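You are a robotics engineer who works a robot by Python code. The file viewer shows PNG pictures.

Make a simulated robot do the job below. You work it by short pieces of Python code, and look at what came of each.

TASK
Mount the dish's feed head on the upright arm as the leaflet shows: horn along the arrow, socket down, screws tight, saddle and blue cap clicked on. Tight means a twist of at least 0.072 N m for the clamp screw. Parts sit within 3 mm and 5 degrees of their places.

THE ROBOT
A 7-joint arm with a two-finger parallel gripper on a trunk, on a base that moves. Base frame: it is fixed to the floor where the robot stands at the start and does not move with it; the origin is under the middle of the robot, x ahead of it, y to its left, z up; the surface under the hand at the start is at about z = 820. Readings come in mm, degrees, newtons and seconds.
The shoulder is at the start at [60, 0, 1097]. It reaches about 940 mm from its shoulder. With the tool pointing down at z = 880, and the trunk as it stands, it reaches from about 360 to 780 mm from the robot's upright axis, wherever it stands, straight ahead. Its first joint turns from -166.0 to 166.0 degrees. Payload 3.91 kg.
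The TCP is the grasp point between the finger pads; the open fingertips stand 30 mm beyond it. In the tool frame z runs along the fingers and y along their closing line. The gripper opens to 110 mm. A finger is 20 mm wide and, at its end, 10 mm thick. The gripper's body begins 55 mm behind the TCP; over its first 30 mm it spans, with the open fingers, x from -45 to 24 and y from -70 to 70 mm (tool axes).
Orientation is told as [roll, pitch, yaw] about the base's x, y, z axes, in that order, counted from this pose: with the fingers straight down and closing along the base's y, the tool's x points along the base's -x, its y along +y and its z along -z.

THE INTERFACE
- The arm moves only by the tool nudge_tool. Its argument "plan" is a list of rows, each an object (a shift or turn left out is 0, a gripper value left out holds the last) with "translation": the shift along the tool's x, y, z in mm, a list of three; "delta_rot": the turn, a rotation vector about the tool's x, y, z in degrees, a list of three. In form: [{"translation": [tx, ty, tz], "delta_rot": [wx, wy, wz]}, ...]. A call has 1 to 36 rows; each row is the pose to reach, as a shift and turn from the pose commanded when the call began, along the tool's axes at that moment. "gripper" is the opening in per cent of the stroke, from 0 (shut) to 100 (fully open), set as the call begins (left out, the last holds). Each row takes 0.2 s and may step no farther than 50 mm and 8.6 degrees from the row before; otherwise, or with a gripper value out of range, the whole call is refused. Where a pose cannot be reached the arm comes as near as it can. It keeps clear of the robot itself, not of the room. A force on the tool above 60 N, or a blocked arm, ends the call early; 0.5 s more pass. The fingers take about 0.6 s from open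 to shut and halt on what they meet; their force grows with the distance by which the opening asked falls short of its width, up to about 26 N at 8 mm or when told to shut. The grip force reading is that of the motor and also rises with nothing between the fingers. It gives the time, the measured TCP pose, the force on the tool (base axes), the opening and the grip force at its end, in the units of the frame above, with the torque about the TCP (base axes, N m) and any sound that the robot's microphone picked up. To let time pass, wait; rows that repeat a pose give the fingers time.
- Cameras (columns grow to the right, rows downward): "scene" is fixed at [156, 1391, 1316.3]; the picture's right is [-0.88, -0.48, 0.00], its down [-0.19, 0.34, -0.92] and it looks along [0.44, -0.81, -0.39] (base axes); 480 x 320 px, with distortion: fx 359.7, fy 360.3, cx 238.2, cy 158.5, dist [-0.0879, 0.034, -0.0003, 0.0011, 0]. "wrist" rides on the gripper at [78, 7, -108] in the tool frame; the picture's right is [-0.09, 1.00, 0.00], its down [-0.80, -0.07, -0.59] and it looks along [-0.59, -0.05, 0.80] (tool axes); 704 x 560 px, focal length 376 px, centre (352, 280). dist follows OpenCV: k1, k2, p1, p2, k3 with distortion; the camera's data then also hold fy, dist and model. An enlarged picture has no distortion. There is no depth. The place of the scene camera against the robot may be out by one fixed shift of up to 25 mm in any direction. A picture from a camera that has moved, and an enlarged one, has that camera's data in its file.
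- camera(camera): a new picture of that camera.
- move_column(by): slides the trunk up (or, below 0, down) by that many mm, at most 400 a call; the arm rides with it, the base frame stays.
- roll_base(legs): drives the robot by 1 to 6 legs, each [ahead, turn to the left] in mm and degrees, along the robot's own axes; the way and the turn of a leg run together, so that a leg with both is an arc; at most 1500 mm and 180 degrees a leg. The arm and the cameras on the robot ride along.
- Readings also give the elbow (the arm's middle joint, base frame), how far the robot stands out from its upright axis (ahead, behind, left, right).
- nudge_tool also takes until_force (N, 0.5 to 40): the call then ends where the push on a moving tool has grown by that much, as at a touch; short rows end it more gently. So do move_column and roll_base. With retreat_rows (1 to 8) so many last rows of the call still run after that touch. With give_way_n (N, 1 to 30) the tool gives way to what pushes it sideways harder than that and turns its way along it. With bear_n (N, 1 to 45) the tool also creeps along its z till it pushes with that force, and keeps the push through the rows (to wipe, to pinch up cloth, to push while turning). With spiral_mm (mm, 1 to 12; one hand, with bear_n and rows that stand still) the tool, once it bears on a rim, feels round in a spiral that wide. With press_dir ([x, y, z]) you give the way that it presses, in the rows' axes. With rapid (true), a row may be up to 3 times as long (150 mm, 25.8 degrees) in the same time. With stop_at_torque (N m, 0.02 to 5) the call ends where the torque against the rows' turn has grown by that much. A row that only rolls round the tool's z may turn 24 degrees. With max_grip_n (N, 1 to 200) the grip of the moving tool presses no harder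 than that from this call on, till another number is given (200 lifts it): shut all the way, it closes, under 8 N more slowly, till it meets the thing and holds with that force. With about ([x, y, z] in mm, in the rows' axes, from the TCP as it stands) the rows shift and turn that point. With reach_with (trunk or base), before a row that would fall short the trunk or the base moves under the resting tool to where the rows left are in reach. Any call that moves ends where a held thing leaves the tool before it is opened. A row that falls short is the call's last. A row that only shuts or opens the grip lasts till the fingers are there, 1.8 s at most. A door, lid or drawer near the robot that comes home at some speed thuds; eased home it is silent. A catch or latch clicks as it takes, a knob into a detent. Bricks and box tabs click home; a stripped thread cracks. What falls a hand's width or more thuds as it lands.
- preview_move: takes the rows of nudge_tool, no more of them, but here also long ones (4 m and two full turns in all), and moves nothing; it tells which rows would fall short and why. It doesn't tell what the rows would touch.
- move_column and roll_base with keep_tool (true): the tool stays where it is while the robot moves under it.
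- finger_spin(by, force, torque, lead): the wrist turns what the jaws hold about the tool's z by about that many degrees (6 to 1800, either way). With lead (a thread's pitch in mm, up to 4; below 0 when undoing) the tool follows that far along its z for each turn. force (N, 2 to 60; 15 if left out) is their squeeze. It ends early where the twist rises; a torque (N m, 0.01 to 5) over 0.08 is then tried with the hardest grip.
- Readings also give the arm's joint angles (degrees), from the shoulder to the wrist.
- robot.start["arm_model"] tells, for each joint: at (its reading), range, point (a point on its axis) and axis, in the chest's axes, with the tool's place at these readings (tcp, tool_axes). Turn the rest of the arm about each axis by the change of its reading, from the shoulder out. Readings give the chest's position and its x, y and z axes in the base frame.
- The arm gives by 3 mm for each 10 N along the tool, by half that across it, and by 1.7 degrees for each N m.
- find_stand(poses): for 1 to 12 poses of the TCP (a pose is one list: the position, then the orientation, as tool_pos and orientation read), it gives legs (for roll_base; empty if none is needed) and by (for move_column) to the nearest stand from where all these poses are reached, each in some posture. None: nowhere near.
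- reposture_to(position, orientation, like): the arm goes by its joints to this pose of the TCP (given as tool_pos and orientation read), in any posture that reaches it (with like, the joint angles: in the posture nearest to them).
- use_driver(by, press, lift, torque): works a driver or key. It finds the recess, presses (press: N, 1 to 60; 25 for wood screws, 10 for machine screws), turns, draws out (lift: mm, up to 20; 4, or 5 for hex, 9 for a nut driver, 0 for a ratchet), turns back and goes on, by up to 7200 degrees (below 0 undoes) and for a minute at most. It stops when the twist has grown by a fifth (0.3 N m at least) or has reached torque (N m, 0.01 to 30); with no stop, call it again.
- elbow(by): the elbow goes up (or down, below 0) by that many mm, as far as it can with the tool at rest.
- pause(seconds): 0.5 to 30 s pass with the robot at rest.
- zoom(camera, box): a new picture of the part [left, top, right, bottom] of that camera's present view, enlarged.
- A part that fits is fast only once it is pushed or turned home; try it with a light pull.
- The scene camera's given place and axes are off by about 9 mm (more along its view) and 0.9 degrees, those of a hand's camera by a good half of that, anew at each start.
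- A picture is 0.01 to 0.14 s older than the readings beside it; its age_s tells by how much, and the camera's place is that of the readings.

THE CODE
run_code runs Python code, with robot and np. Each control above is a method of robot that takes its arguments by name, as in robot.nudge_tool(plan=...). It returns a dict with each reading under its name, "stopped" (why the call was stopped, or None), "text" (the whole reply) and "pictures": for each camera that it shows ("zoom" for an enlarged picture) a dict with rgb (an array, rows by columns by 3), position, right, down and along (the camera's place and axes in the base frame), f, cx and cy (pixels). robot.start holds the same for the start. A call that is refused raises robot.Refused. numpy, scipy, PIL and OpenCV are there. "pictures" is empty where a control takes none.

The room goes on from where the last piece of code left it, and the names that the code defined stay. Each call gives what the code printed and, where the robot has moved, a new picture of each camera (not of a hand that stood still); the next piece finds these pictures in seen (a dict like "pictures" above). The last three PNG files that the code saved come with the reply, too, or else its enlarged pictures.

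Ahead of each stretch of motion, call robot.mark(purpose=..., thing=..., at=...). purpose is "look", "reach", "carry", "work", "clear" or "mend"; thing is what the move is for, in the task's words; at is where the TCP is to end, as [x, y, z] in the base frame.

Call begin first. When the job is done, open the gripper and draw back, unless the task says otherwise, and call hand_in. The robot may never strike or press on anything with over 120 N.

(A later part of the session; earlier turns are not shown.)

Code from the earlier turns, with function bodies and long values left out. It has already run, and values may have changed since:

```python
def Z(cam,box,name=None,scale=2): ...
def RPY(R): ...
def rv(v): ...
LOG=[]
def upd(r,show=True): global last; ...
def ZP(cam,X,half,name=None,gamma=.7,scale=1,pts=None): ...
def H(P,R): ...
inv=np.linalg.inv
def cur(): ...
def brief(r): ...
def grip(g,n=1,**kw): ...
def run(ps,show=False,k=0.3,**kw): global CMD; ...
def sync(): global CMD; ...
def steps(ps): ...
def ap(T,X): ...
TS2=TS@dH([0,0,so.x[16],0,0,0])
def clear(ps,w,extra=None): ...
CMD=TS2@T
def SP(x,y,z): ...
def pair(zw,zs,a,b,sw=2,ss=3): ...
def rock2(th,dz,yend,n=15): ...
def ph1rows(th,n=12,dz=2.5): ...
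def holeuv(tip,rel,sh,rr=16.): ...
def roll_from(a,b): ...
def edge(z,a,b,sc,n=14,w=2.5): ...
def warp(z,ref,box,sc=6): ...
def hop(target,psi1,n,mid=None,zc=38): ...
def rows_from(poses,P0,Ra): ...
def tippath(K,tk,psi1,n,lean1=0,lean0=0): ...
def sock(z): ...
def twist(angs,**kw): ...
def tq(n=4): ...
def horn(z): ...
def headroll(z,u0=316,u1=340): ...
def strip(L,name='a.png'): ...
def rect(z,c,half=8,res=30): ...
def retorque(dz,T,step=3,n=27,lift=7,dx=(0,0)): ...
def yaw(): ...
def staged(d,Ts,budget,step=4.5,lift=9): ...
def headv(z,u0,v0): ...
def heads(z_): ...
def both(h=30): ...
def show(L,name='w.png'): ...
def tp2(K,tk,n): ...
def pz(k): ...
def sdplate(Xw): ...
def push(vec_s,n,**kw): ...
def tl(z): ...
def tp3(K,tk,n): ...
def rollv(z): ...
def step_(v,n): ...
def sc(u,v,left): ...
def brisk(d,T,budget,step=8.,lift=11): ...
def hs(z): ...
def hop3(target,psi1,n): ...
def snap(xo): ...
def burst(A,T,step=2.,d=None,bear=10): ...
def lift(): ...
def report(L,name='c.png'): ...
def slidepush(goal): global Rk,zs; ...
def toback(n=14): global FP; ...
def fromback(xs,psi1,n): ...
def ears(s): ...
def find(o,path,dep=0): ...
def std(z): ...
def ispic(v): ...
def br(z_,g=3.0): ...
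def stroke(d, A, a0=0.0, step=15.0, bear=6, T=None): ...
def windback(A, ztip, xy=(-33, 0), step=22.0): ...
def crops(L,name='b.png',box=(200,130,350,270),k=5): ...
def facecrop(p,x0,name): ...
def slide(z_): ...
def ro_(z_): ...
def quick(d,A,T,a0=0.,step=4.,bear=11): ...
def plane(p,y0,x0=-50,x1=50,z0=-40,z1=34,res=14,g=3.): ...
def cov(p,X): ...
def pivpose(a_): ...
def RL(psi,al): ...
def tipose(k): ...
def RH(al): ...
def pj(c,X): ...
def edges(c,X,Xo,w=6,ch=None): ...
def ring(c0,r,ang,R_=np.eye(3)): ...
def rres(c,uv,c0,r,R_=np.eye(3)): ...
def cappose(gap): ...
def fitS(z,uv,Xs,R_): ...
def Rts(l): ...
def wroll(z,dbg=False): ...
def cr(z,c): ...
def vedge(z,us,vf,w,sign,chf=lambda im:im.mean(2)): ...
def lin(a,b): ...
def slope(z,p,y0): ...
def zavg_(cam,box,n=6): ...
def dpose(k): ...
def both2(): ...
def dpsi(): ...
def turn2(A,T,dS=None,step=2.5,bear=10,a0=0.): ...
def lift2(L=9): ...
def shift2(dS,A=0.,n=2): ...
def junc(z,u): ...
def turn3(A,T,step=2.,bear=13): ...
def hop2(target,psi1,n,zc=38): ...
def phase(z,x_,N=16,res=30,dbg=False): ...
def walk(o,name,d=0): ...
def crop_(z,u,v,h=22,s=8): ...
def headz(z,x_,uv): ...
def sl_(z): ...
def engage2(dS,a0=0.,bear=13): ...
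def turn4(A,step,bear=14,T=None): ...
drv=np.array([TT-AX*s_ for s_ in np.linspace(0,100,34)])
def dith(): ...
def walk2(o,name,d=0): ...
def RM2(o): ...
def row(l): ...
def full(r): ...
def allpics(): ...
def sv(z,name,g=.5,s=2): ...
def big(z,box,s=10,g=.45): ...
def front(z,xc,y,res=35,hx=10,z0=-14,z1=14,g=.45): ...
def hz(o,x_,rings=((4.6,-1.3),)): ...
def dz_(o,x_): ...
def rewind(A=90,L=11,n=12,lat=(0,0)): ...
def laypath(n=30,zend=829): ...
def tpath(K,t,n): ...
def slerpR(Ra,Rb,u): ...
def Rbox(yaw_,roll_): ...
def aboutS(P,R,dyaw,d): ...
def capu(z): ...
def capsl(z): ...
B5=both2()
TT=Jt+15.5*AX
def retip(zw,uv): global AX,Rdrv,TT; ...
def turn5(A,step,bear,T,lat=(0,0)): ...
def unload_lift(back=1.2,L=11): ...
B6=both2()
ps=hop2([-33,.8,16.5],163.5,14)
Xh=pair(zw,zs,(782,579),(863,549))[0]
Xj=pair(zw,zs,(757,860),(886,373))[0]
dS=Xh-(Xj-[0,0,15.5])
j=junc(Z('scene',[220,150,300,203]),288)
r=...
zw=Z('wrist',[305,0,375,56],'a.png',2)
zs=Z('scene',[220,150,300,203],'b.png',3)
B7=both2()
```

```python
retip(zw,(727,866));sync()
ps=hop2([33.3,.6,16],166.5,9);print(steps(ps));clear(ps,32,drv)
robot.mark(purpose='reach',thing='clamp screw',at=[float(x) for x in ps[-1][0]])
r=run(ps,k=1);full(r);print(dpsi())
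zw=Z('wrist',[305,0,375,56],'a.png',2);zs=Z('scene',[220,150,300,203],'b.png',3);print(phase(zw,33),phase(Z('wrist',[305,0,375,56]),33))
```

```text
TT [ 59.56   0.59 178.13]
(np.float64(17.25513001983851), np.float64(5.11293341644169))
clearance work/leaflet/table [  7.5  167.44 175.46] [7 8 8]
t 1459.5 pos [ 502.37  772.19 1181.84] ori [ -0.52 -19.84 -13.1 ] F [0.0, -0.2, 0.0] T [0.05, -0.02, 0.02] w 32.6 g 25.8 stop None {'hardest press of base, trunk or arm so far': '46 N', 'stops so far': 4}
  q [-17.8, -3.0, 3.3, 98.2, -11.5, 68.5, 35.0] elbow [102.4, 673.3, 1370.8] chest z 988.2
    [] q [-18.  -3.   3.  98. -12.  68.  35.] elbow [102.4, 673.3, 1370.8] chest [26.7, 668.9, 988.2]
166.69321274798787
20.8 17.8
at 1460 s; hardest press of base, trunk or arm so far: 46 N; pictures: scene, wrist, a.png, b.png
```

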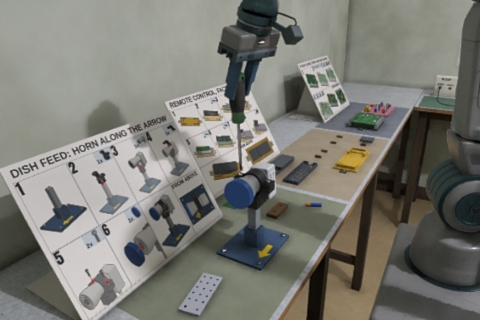

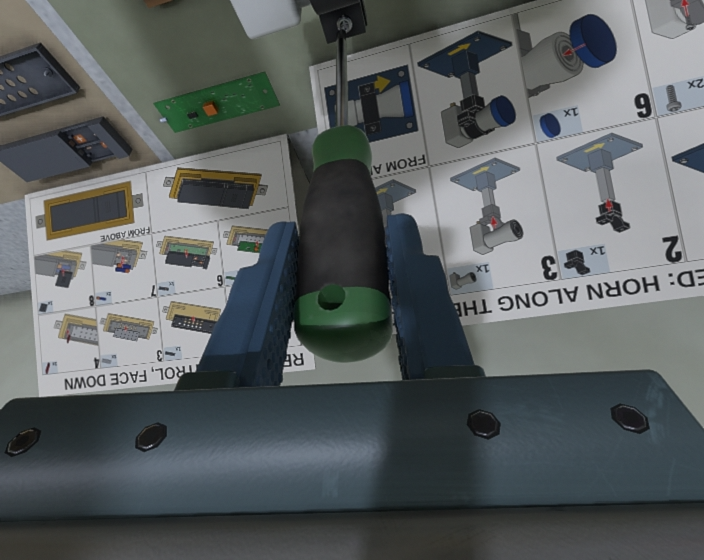

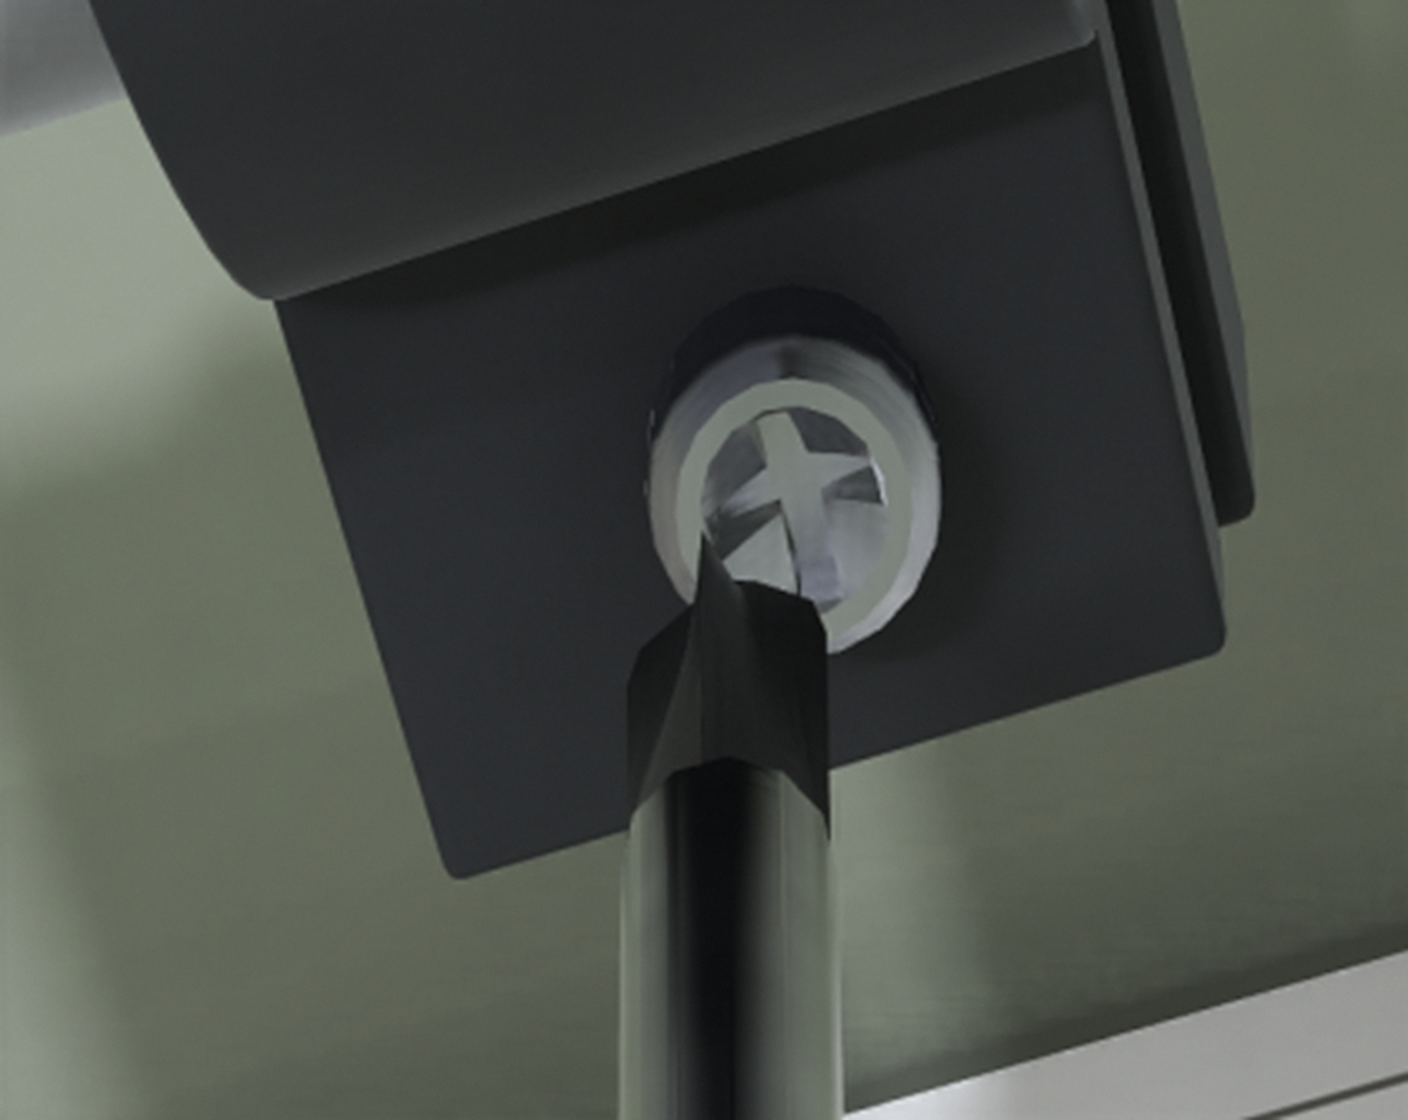

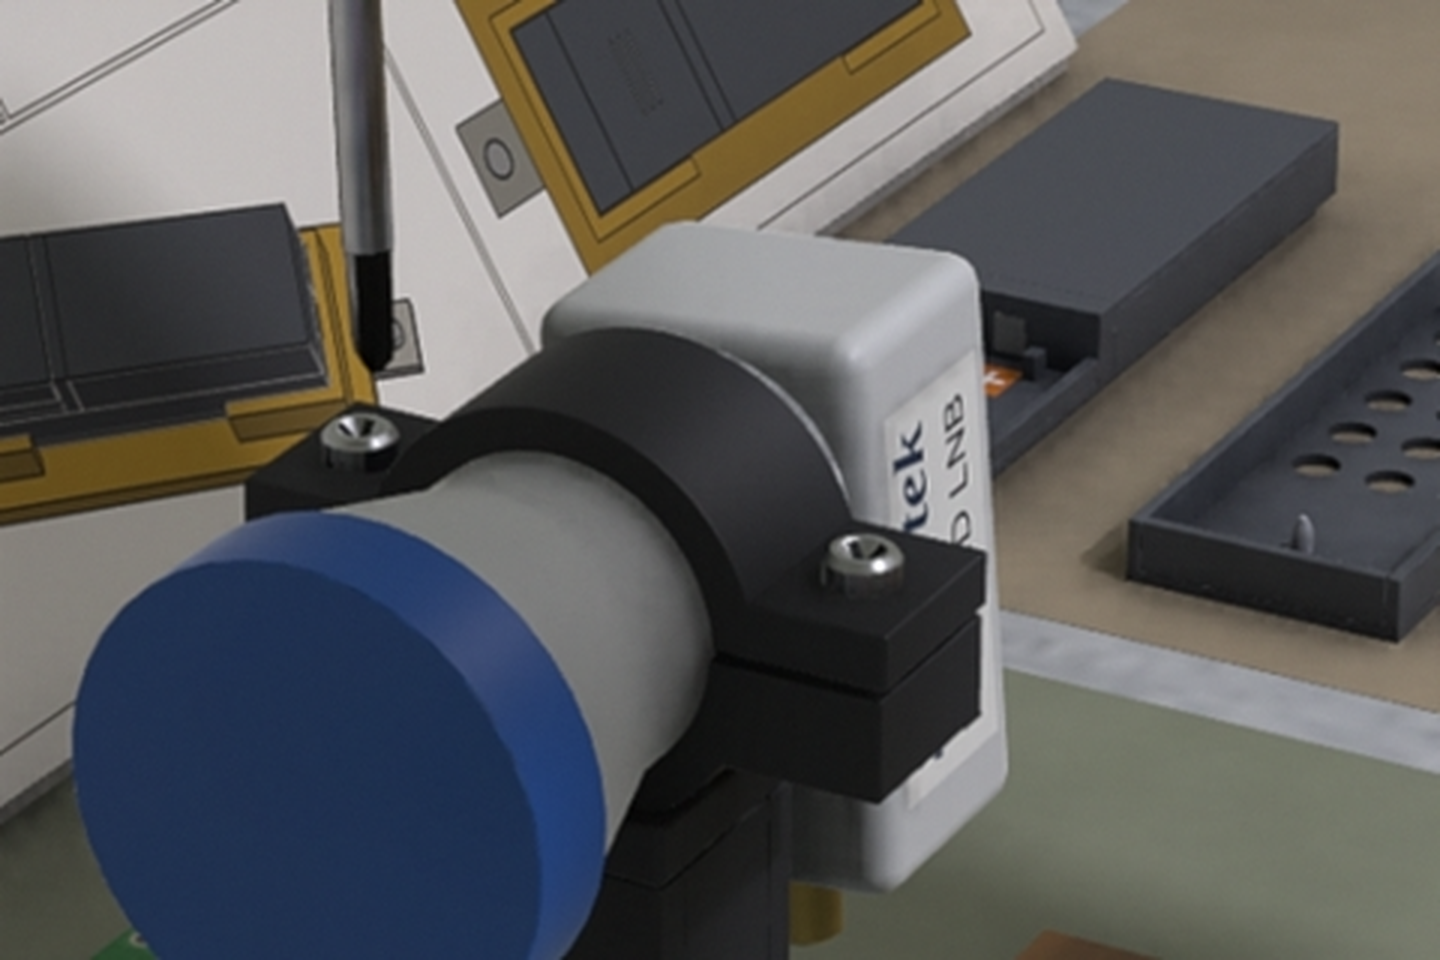

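```python
Xh=pair(zw,zs,(793,512),(360,430))[0];Xj=pair(zw,zs,(727,866),(368,251))[0];dS=Xh-(Xj-[0,0,15.5]);print(Xh,Xj,dS)
robot.mark(purpose='work',thing='clamp screw',at=[float(x) for x in cur()[0]+TS2[:3,:3]@dS])
shift2([dS[0],dS[1],dS[2]+2.5],.8,1)
r=engage2([0,0,-2.5]);full(r)
j=junc(Z('scene',[220,150,300,203]),120);print(j)
if j>332:
    r=turn5(10,1.5,16,0.40)
    if r['stopped']: r=unload_lift(.7,16)
zw=Z('wrist',[305,0,375,56],'a.png',2);zs=Z('scene',[220,150,300,203],'b.png',3);print(dz_(zs,-33),dz_(zs,33),capsl(zs),headroll(zs,306,345))
print(phase(zw,33))
```

```text
[32.02  1.17 12.17] [31.52 -0.67 34.33] [ 0.5   1.84 -6.65]
engage 1461.5 [0.4, -0.3, 12.0] [-0.15, -0.06, -0.01] None None psi 166.2 tip [34.27  1.37  7.99]
    [] q [-18.  -3.   4. 100. -12.  67.  37.] elbow [101.7, 675.4, 1367.9] chest [26.1, 668.8, 988.2]
334.5
tilt fixed 0.2 turned 5.1 1463.6 psi 161.3 tip [35.2 -0.6  8. ] F [-0.6, 0.1, 0.5] Tz 0.20 stopped in row 6: the torque grew by the 
    ['stopped in row 6: the torque grew by the amount asked; the commanded pose is now the measured one'] q [-18.  -2.   4.  99. -14.  68.  42.] elbow [106.7, 675.7, 1367.1] chest [26.6, 668.9, 987.9]
lift 1465.1 psi 161.4 tip [36.2 -0.3 23.1] F [0.6, -0.4, -1.6] Tz 0.02  
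    [] q [-18.  -2.   4.  97. -14.  70.  42.] elbow [107.2, 677.1, 1370.1] chest [26.8, 669.0, 988.3]
-0.13174603174603186 0.0393650793650794 1.2187327823691296 roll 4.65  slide 0.19
19.8
at 1465 s; hardest press of base, trunk or arm so far: 46 N; pictures: scene, wrist, a.png, b.png
```

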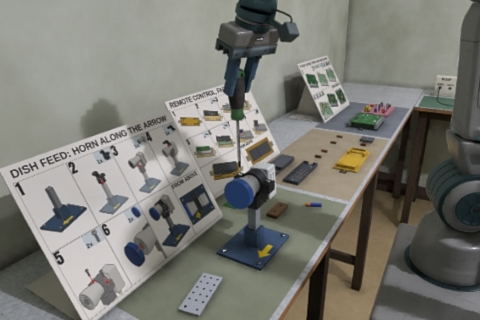

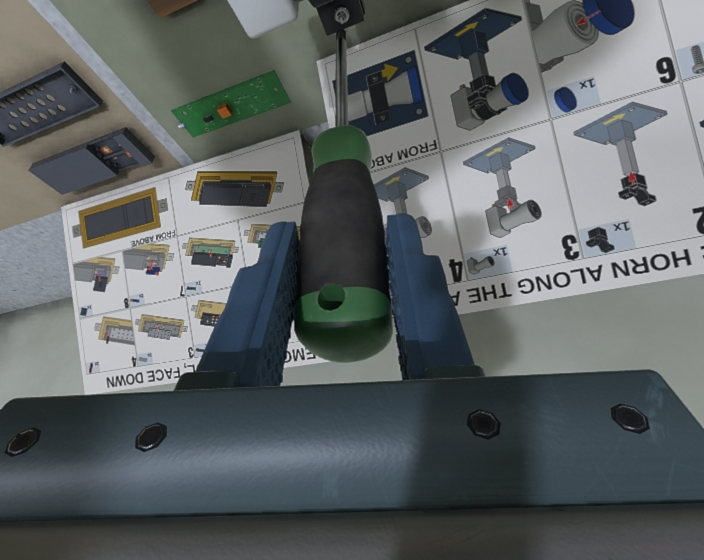

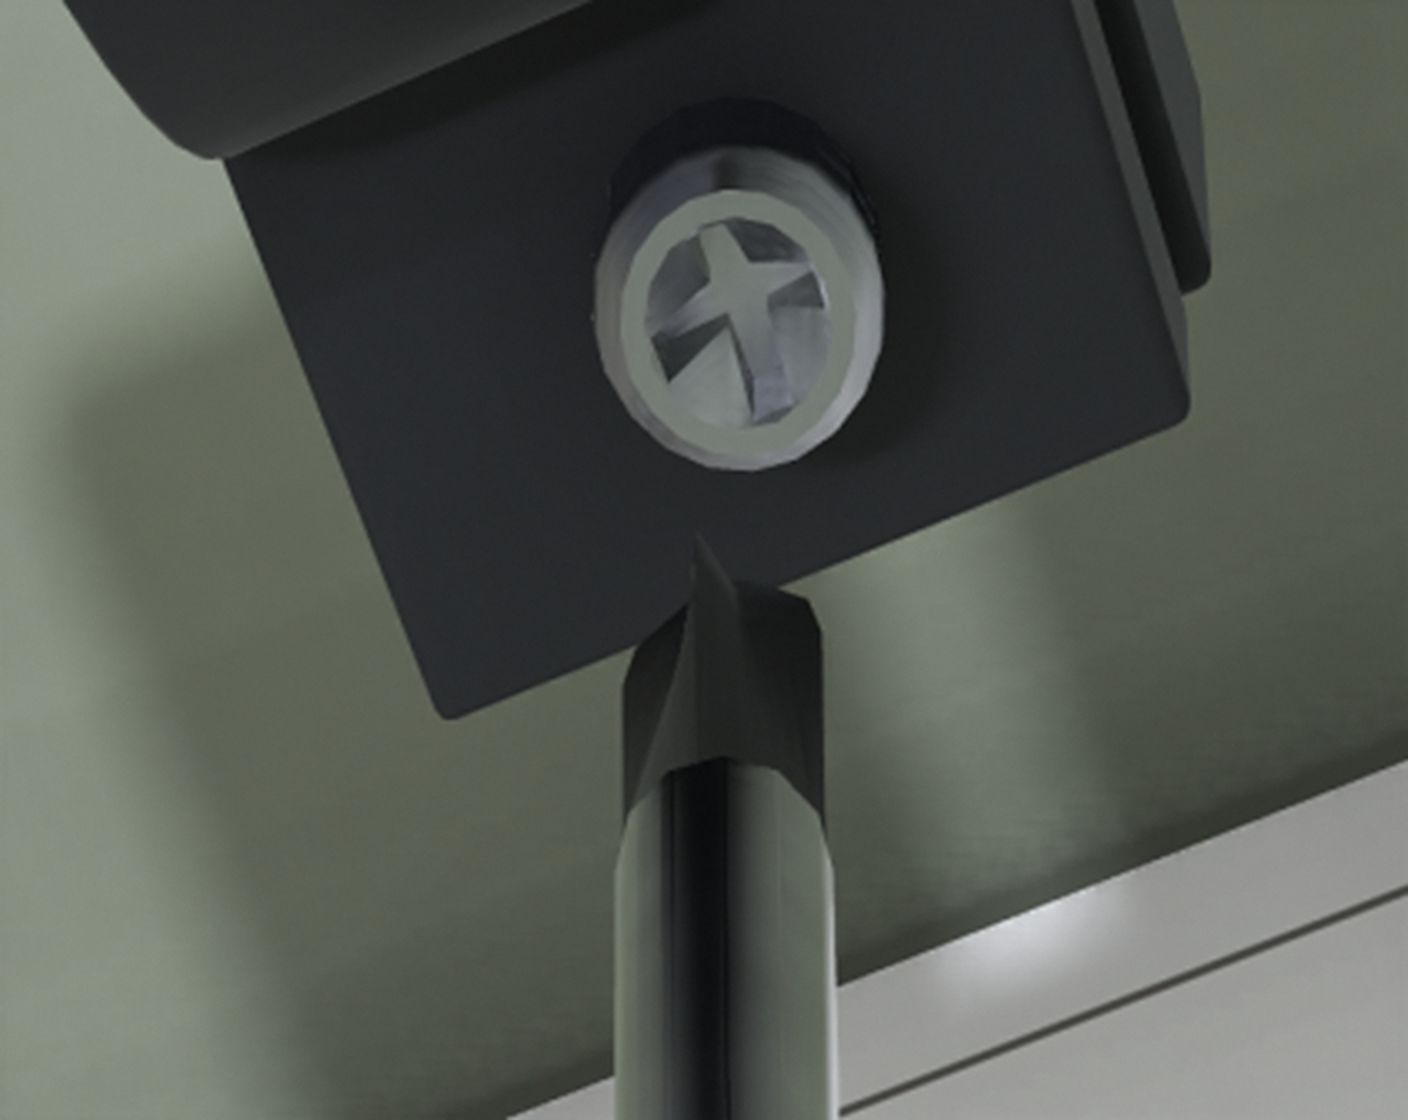

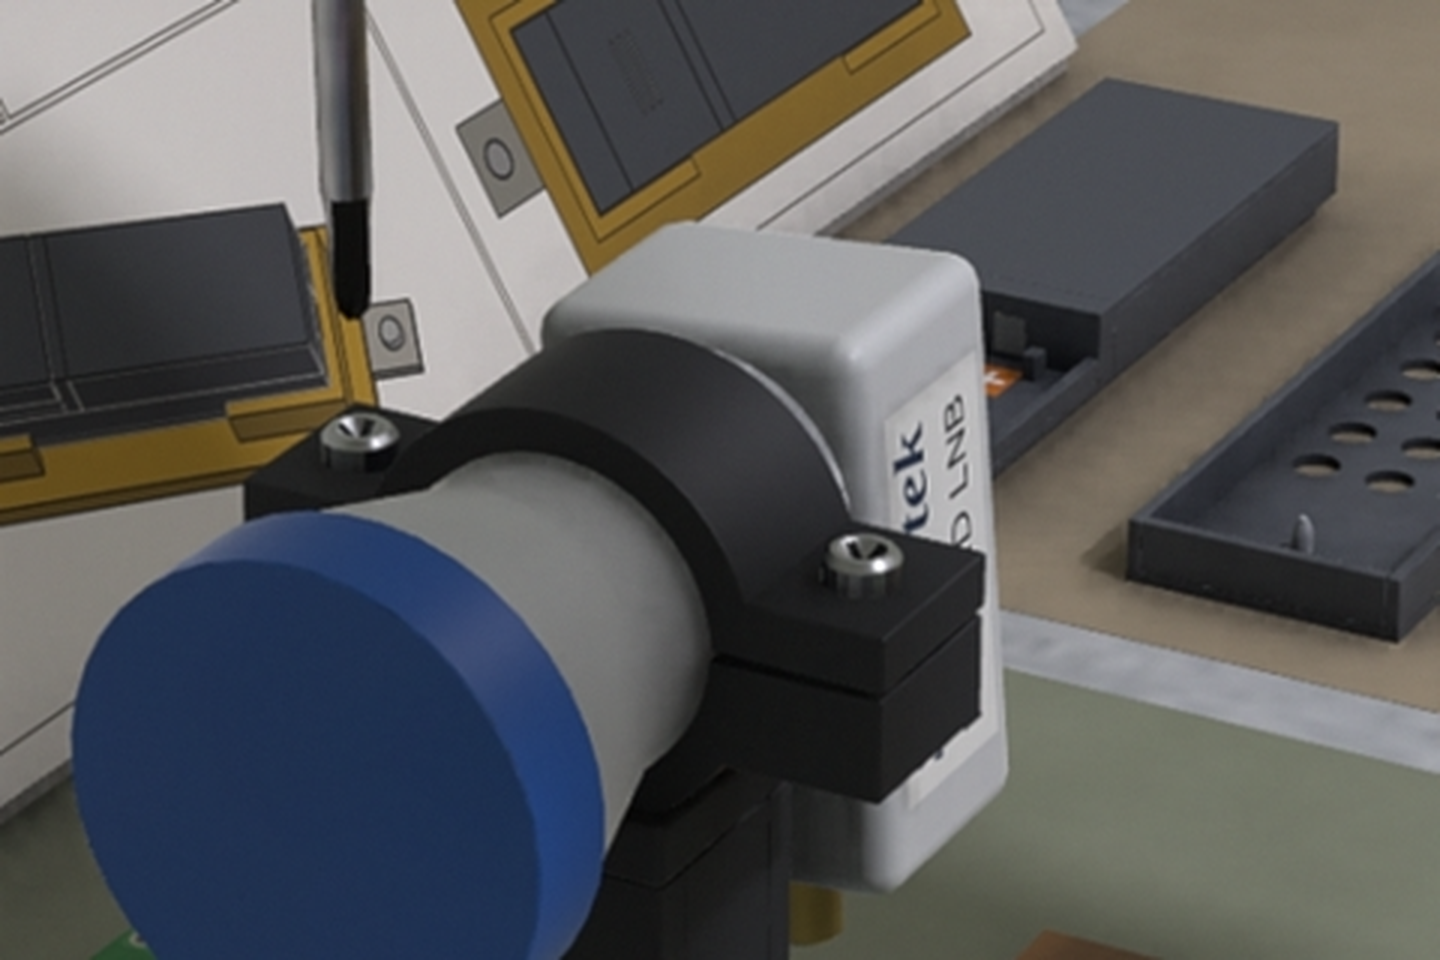

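```python
sync();tip0=ap(CMD,TT);p0=dpsi()
K=tpath([[*tip0,p0,90],[*SP(33,0,42),p0+22,89],[*SP(18,0,56),p0+68,80],[*SP(2,4,60),262,68]],[0,2.2,6.5,10],16)
ps=[dpose(k) for k in K];print(steps(ps));clear(ps,32,drv)
robot.mark(purpose='carry',thing='screwdriver',at=[418.7,1078.5,846.])
r=run(ps,k=1);full(r)
B8=both2();show([B7,B8],'c.png');print(phase(B8[0],-33),phase(B8[1],33))
B8b=both2();print(phase(B8b[0],-33),phase(B8b[1],33))
```

```text
(np.float64(9.688667624197834), np.float64(7.831024313481418))
clearance work/leaflet/table [ 10.75 171.33 185.8 ] [0 0 0]
t 1468.8 pos [ 475.94  842.13 1215.2 ] ori [-3.02  1.58 83.  ] F [-0.4, -0.6, -1.3] T [0.04, -0.02, -0.01] w 32.6 g 25.5 stop None {'hardest press of base, trunk or arm so far': '46 N', 'stops so far': 4}
  q [-23.4, 5.3, 4.6, 82.0, -3.4, 91.1, -57.2] elbow [152.7, 697.9, 1363.1] chest z 988.2
    [] q [-23.   5.   5.  82.  -3.  91. -57.] elbow [152.7, 697.9, 1363.1] chest [26.7, 668.9, 988.2]
6.7 18.3
6.2 18.7
at 1469 s; hardest press of base, trunk or arm so far: 46 N; pictures: scene, wrist, c.png
```

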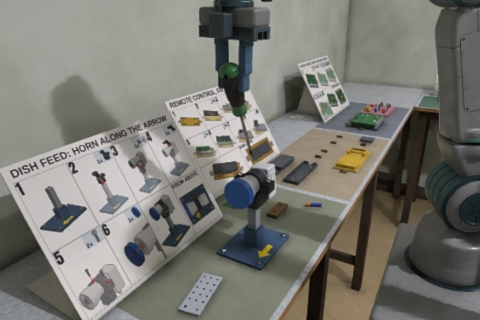

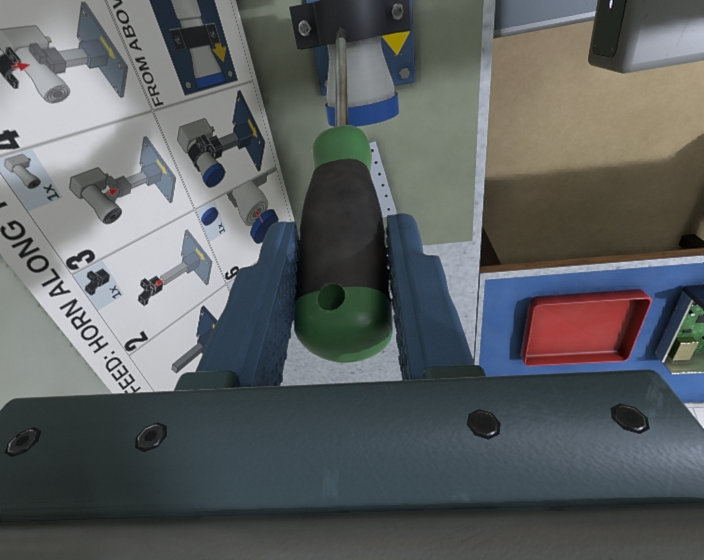

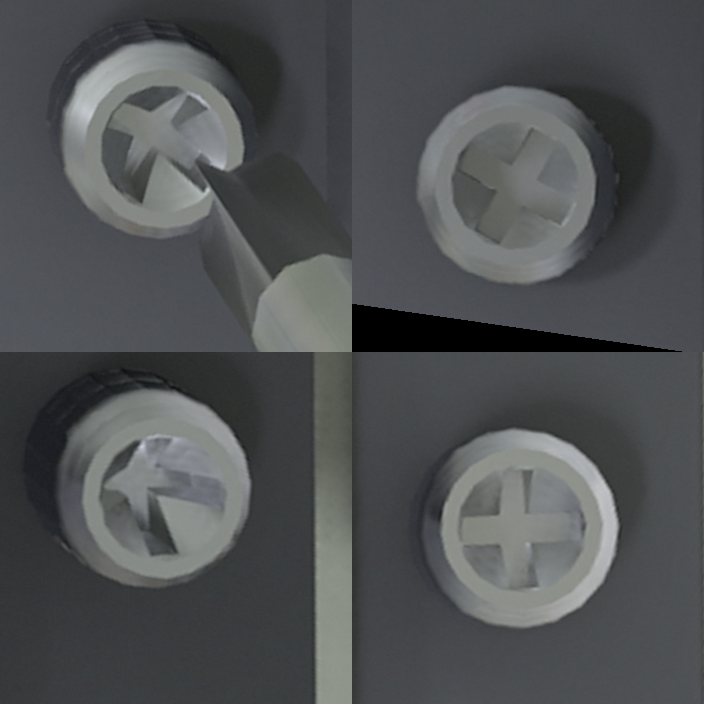

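```python
sync();tip0=ap(CMD,TT);p0=dpsi()
Pe,Re=dpose([419.3,889.3,828,270,4.6]);print(Pe,RPY(Re))
off=np.array([419.0,1078.6,849.5])-Pe;print(off)
K=tpath([[*tip0,262,68],[452,835,1038,266,60],[428,884,1000,269,47],[421,890,925,270,26],[419.3+off[0],889.6+off[1],850,270,8],[419.3+off[0],889.3+off[1],828+max(0,off[2]),270,4.6]],[0,2.8,5.4,8.2,10.8,12],15)
ps=[dpose(k) for k in K];print(steps(ps));clear(ps,32,drv)
r=run(ps,k=1);full(r)
```

```text
[ 418.95 1076.01  848.39] [ 0.01 65.28 90.3 ]
[0.05 2.59 1.11]
(np.float64(49.56156167936623), np.float64(7.175730684464894))
clearance work/leaflet/table [ 30.5  147.96   7.87] [ 4 14 14]
t 1472.4 pos [ 420.02 1078.81  846.29] ori [-0.3  65.36 90.13] F [-0.4, -1.5, -1.2] T [0.06, 0.01, 0.02] w 32.6 g 25.8 stop None {'hardest press of base, trunk or arm so far': '46 N', 'stops so far': 4}
  q [-65.4, 69.1, -5.5, 53.4, -26.4, 115.2, -29.9] elbow [255.7, 996.8, 1090.0] chest z 988.2
    [] q [-65.  69.  -6.  53. -26. 115. -30.] elbow [255.7, 996.8, 1090.0] chest [26.6, 669.1, 988.2]
at 1472 s; hardest press of base, trunk or arm so far: 46 N; pictures: scene, wrist
```

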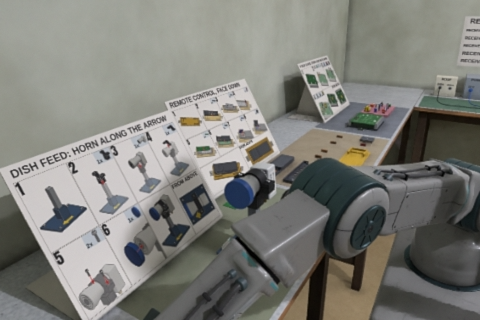

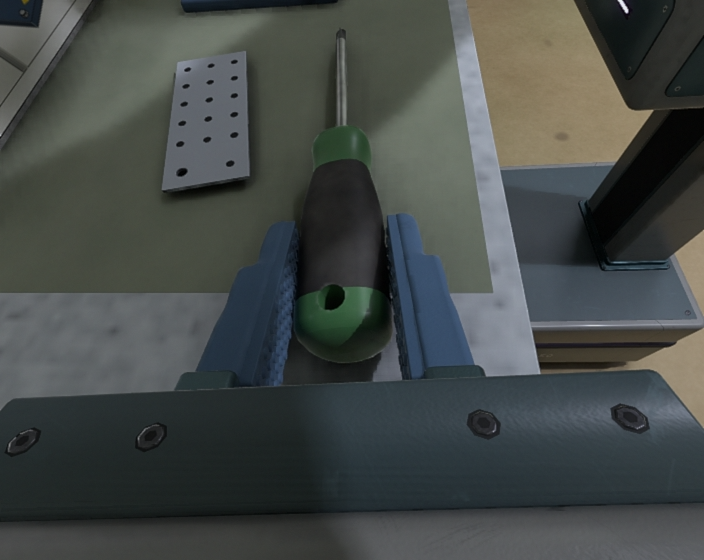

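```python
P,R=cur();r=run([(P+np.array([0,0,-4.5])*u,R) for u in (.34,.67,1)],k=1,until_force=2.5)
robot.mark(purpose='clear',thing='screwdriver',at=[420.,1076.,885.])
r=grip(48);sync();TG4=H(*cur());P,R=cur()
r=run([(P+np.array([0,-3,40.])*u,R) for u in (.3,.75,1)],k=1);full(r)
for l in LOG:
    if 130<l['t']<136: print(l['t'],l['tool_pos'],l['orientation'])
```

```text
t 1473.6 pos [ 418.88 1078.84  844.74] ori [-0.49 65.48 89.86] F [-0.3, -1.0, 0.7] T [-0.05, 0.01, 0.02] w 32.6 g 26.2 stop stopped in row 3: the force on the tool changed by as much as was asked; the commanded pose now lies on the row's line, as far along as the tool got {'hardest press of base, trunk or arm so far': '46 N', 'stops so far': 4, 'stopped in row 3': "the force on the tool changed by as much as was asked; the commanded pose now lies on the row's line, as far along as the tool got"}
  q [-65.4, 69.4, -5.5, 53.1, -26.4, 115.3, -29.9] elbow [253.3, 994.2, 1086.6] chest z 988.2
t 1474.2 pos [ 418.37 1078.77  845.42] ori [-0.23 65.38 90.3 ] F [0.1, 0.9, -0.4] T [0.04, -0.04, -0.01] w 52.6 g 0.0 stop None {'mean force': [-0.05, -0.08, 0.34], 'hardest press of base, trunk or arm so far': '46 N', 'stops so far': 4}
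t 1475.3 pos [ 419.32 1076.69  885.74] ori [-0.06 65.42 90.36] F [0.4, 0.0, -0.3] T [-0.03, 0.01, 0.02] w 52.6 g 0.1 stop None {'hardest press of base, trunk or arm so far': '46 N', 'stops so far': 4}
  q [-70.5, 66.2, -17.4, 55.0, -20.2, 115.1, -36.6] elbow [226.8, 1002.5, 1110.4] chest z 989.9
    [] q [-70.  66. -17.  55. -20. 115. -37.] elbow [226.8, 1002.5, 1110.4] chest [25.8, 669.9, 989.9]
131.3 [423.6, 1091.4, 909.0] [0.3, 50.1, 89.0]
134.1 [419.4, 1079.1, 851.3] [-0.5, 49.8, 89.1]
135.4 [419.9, 1079.4, 851.6] [-0.4, 49.9, 89.1]
at 1475 s; hardest press of base, trunk or arm so far: 46 N; pictures: scene, wrist
```

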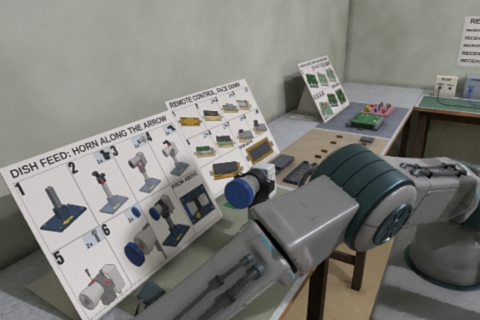

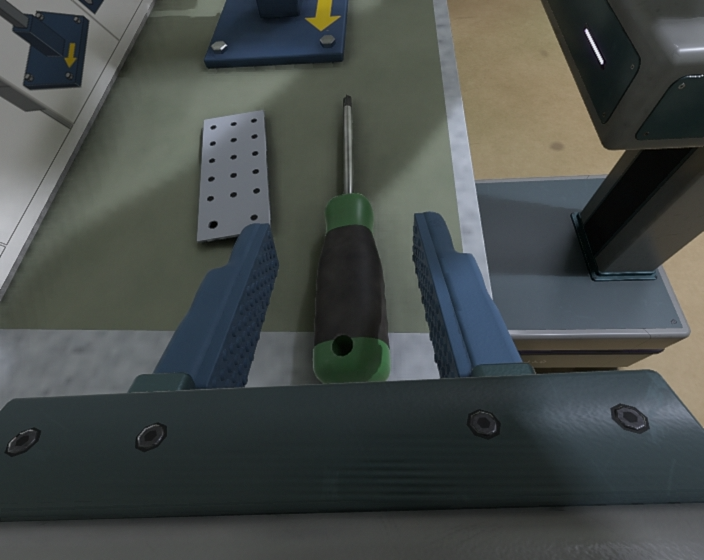

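```python
sync();P,R=cur();Rp_=rv([0,0,9])@RH(45);Ct=np.array([10,7,30.])
Pp=SP(0,76,0)-Rp_@Ct
K=tpath([[*P,0],[435,1020,950,.35],[*(Pp+TS2[:3,:3]@[0,45,-2]),.92],[*Pp,1]],[0,3.2,7.8,10],11)
ps=[(k[:3],slerpR(R,Rp_,k[3])) for k in K];print(steps(ps));clear(ps,0)
robot.mark(purpose='reach',thing='blue cap',at=[float(x) for x in Pp])
r=run(ps,k=1,gripper=0);full(r);print(ap(inv(TS2),ap(H(*cur()),Ct)))
B9=both2();show([B8,B9],'c.png');print(phase(B9[0],-33),phase(B9[1],33))
zw=ZP('wrist',SP(0,55,5),150,'a.png',scale=2);zs=Z('scene',[210,150,300,210],'b.png',3)
```

```text
(np.float64(30.191390910786044), np.float64(3.3263583597753428))
clearance work/leaflet/table [ 10.53 156.48  54.29] [10  7  0]
t 1477.9 pos [480.02 875.86 994.  ] ori [ 0.1  45.08 95.76] F [0.5, 0.4, -0.3] T [-0.02, -0.01, -0.01] w 0.0 g 20.4 stop None {'hardest press of base, trunk or arm so far': '46 N', 'stops so far': 4}
  q [-60.4, 29.0, -20.9, 97.2, -27.2, 82.8, -47.8] elbow [213.6, 844.1, 1301.5] chest z 989.1
    [] q [-60.  29. -21.  97. -27.  83. -48.] elbow [213.6, 844.1, 1301.5] chest [26.2, 669.7, 989.1]
[-2.28 73.7   1.24]
6.4 18.8
at 1478 s; hardest press of base, trunk or arm so far: 46 N; pictures: scene, wrist, c.png, a.png, b.png
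```

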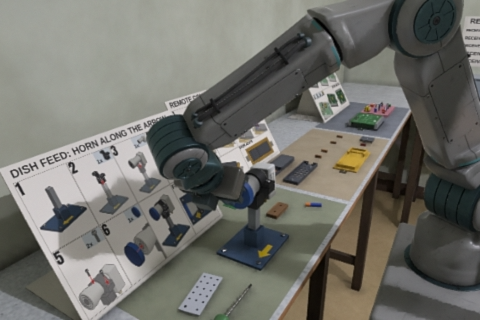

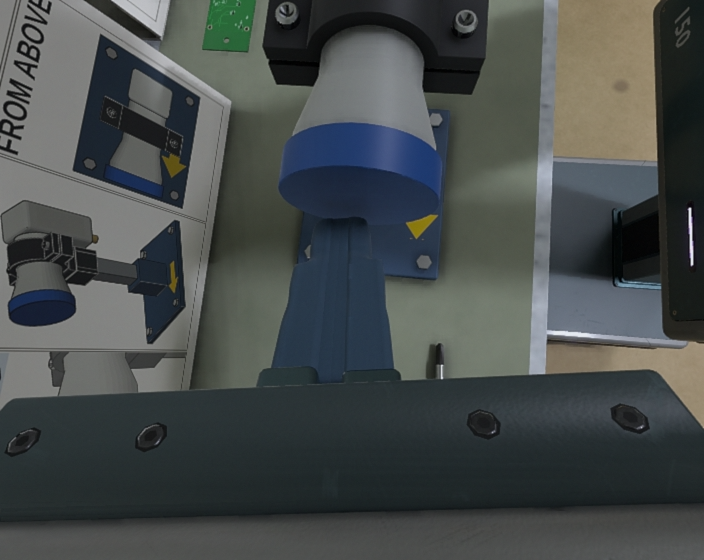

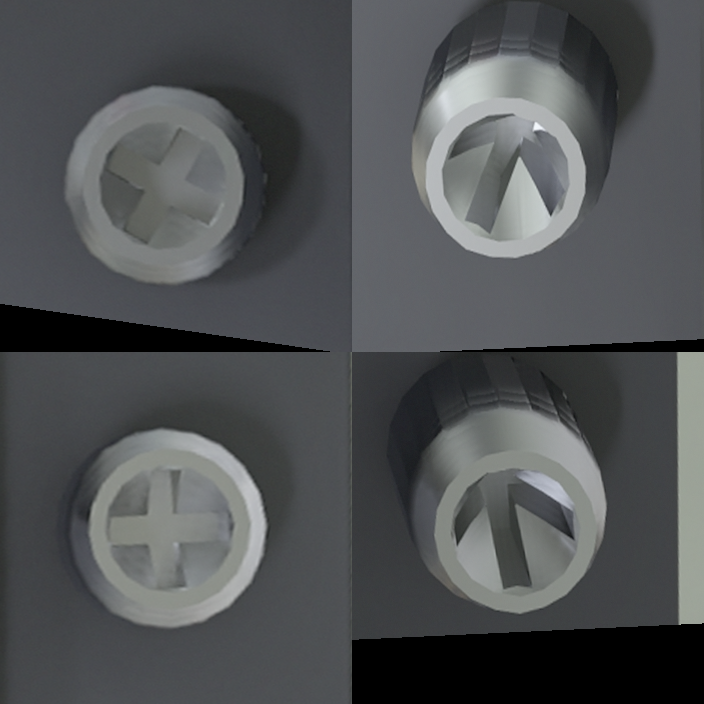

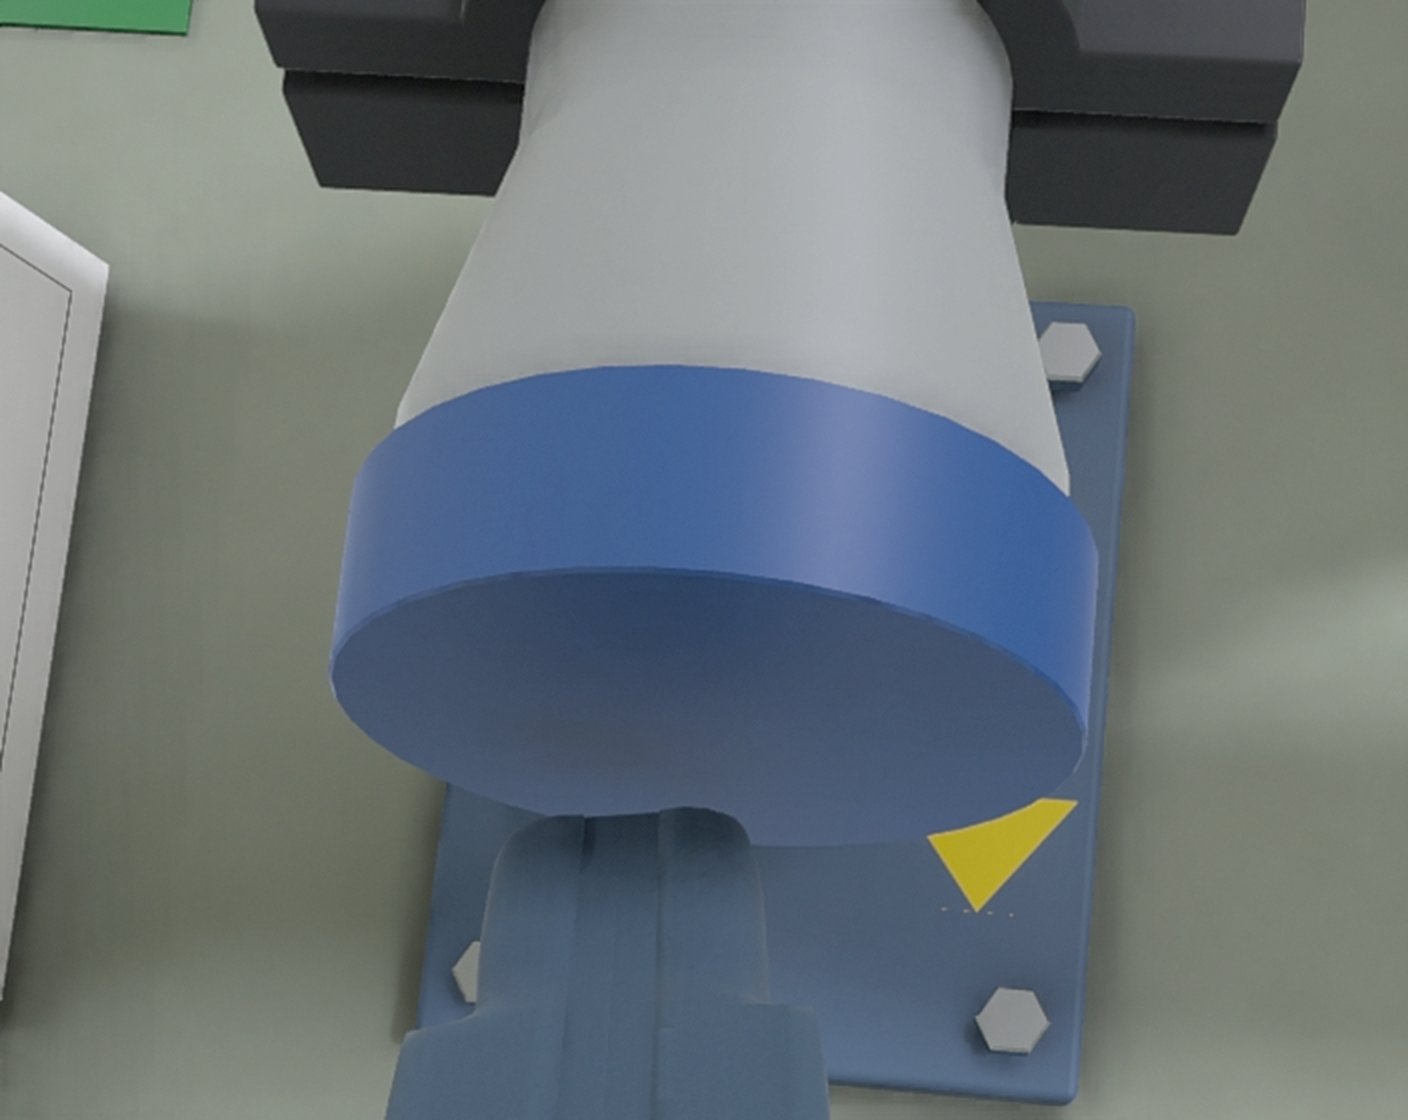

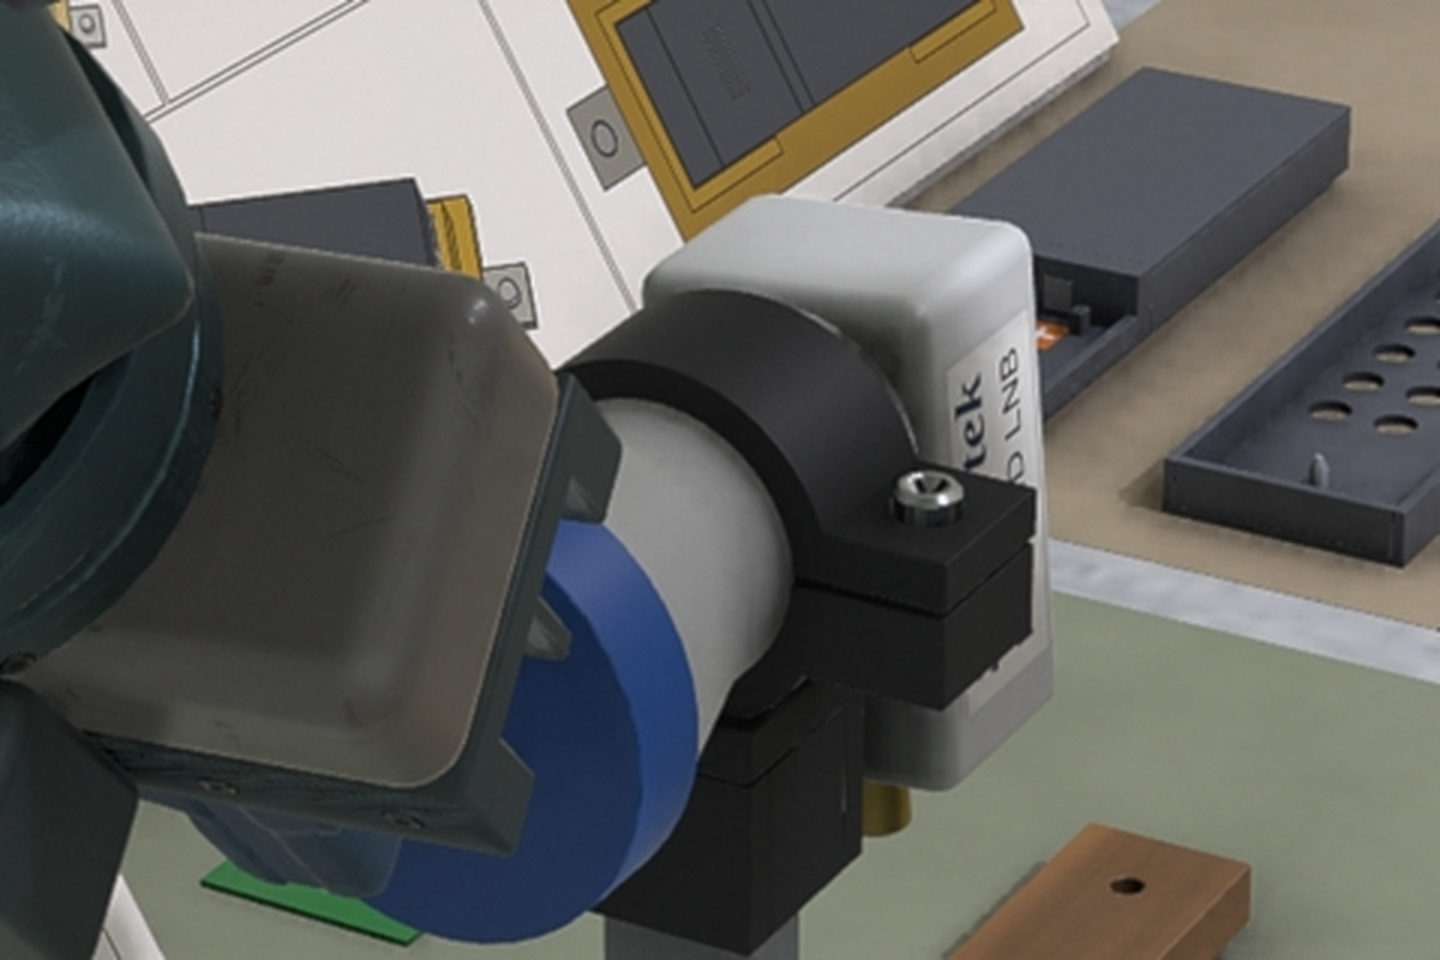

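```python
Rk=cur()[1].T@TS2[:3,:3]
robot.mark(purpose='work',thing='blue cap',at=[float(x) for x in cur()[0]+TS2[:3,:3]@[1,-9,-.5]])
rows=[dict(translation=(Rk@np.array([1.0,-y_,-.6])).tolist()) for y_ in (3,6,8,10,12,13.5,15)]
r=upd(robot.nudge_tool(plan=rows),False);brief(r);full(r);print(ap(inv(TS2),ap(H(*cur()),Ct)))
B10=both2();zw=ZP('wrist',SP(0,55,5),150,'a.png',scale=2);show([B9,B10],'c.png');print(phase(B10[0],-33),phase(B10[1],33))
```

```text
t 1479.5 pos [482.88 867.58 993.06] ori [-0.04 44.65 95.75] F [1.8, 11.0, -1.4] T [0.39, -0.03, -0.05] w 0.0 g 20.7 stop None {'heard': 'snap', 'hardest press of base, trunk or arm so far': '46 N', 'stops so far': 4}
    ['heard: snap'] q [-60.  28. -21.  99. -28.  82. -48.] elbow [210.0, 837.0, 1307.2] chest [26.4, 668.8, 987.8]
[ 1.06 65.7  -0.04]
6.3 18.3
at 1480 s; hardest press of base, trunk or arm so far: 46 N; pictures: scene, wrist, a.png, c.png
```

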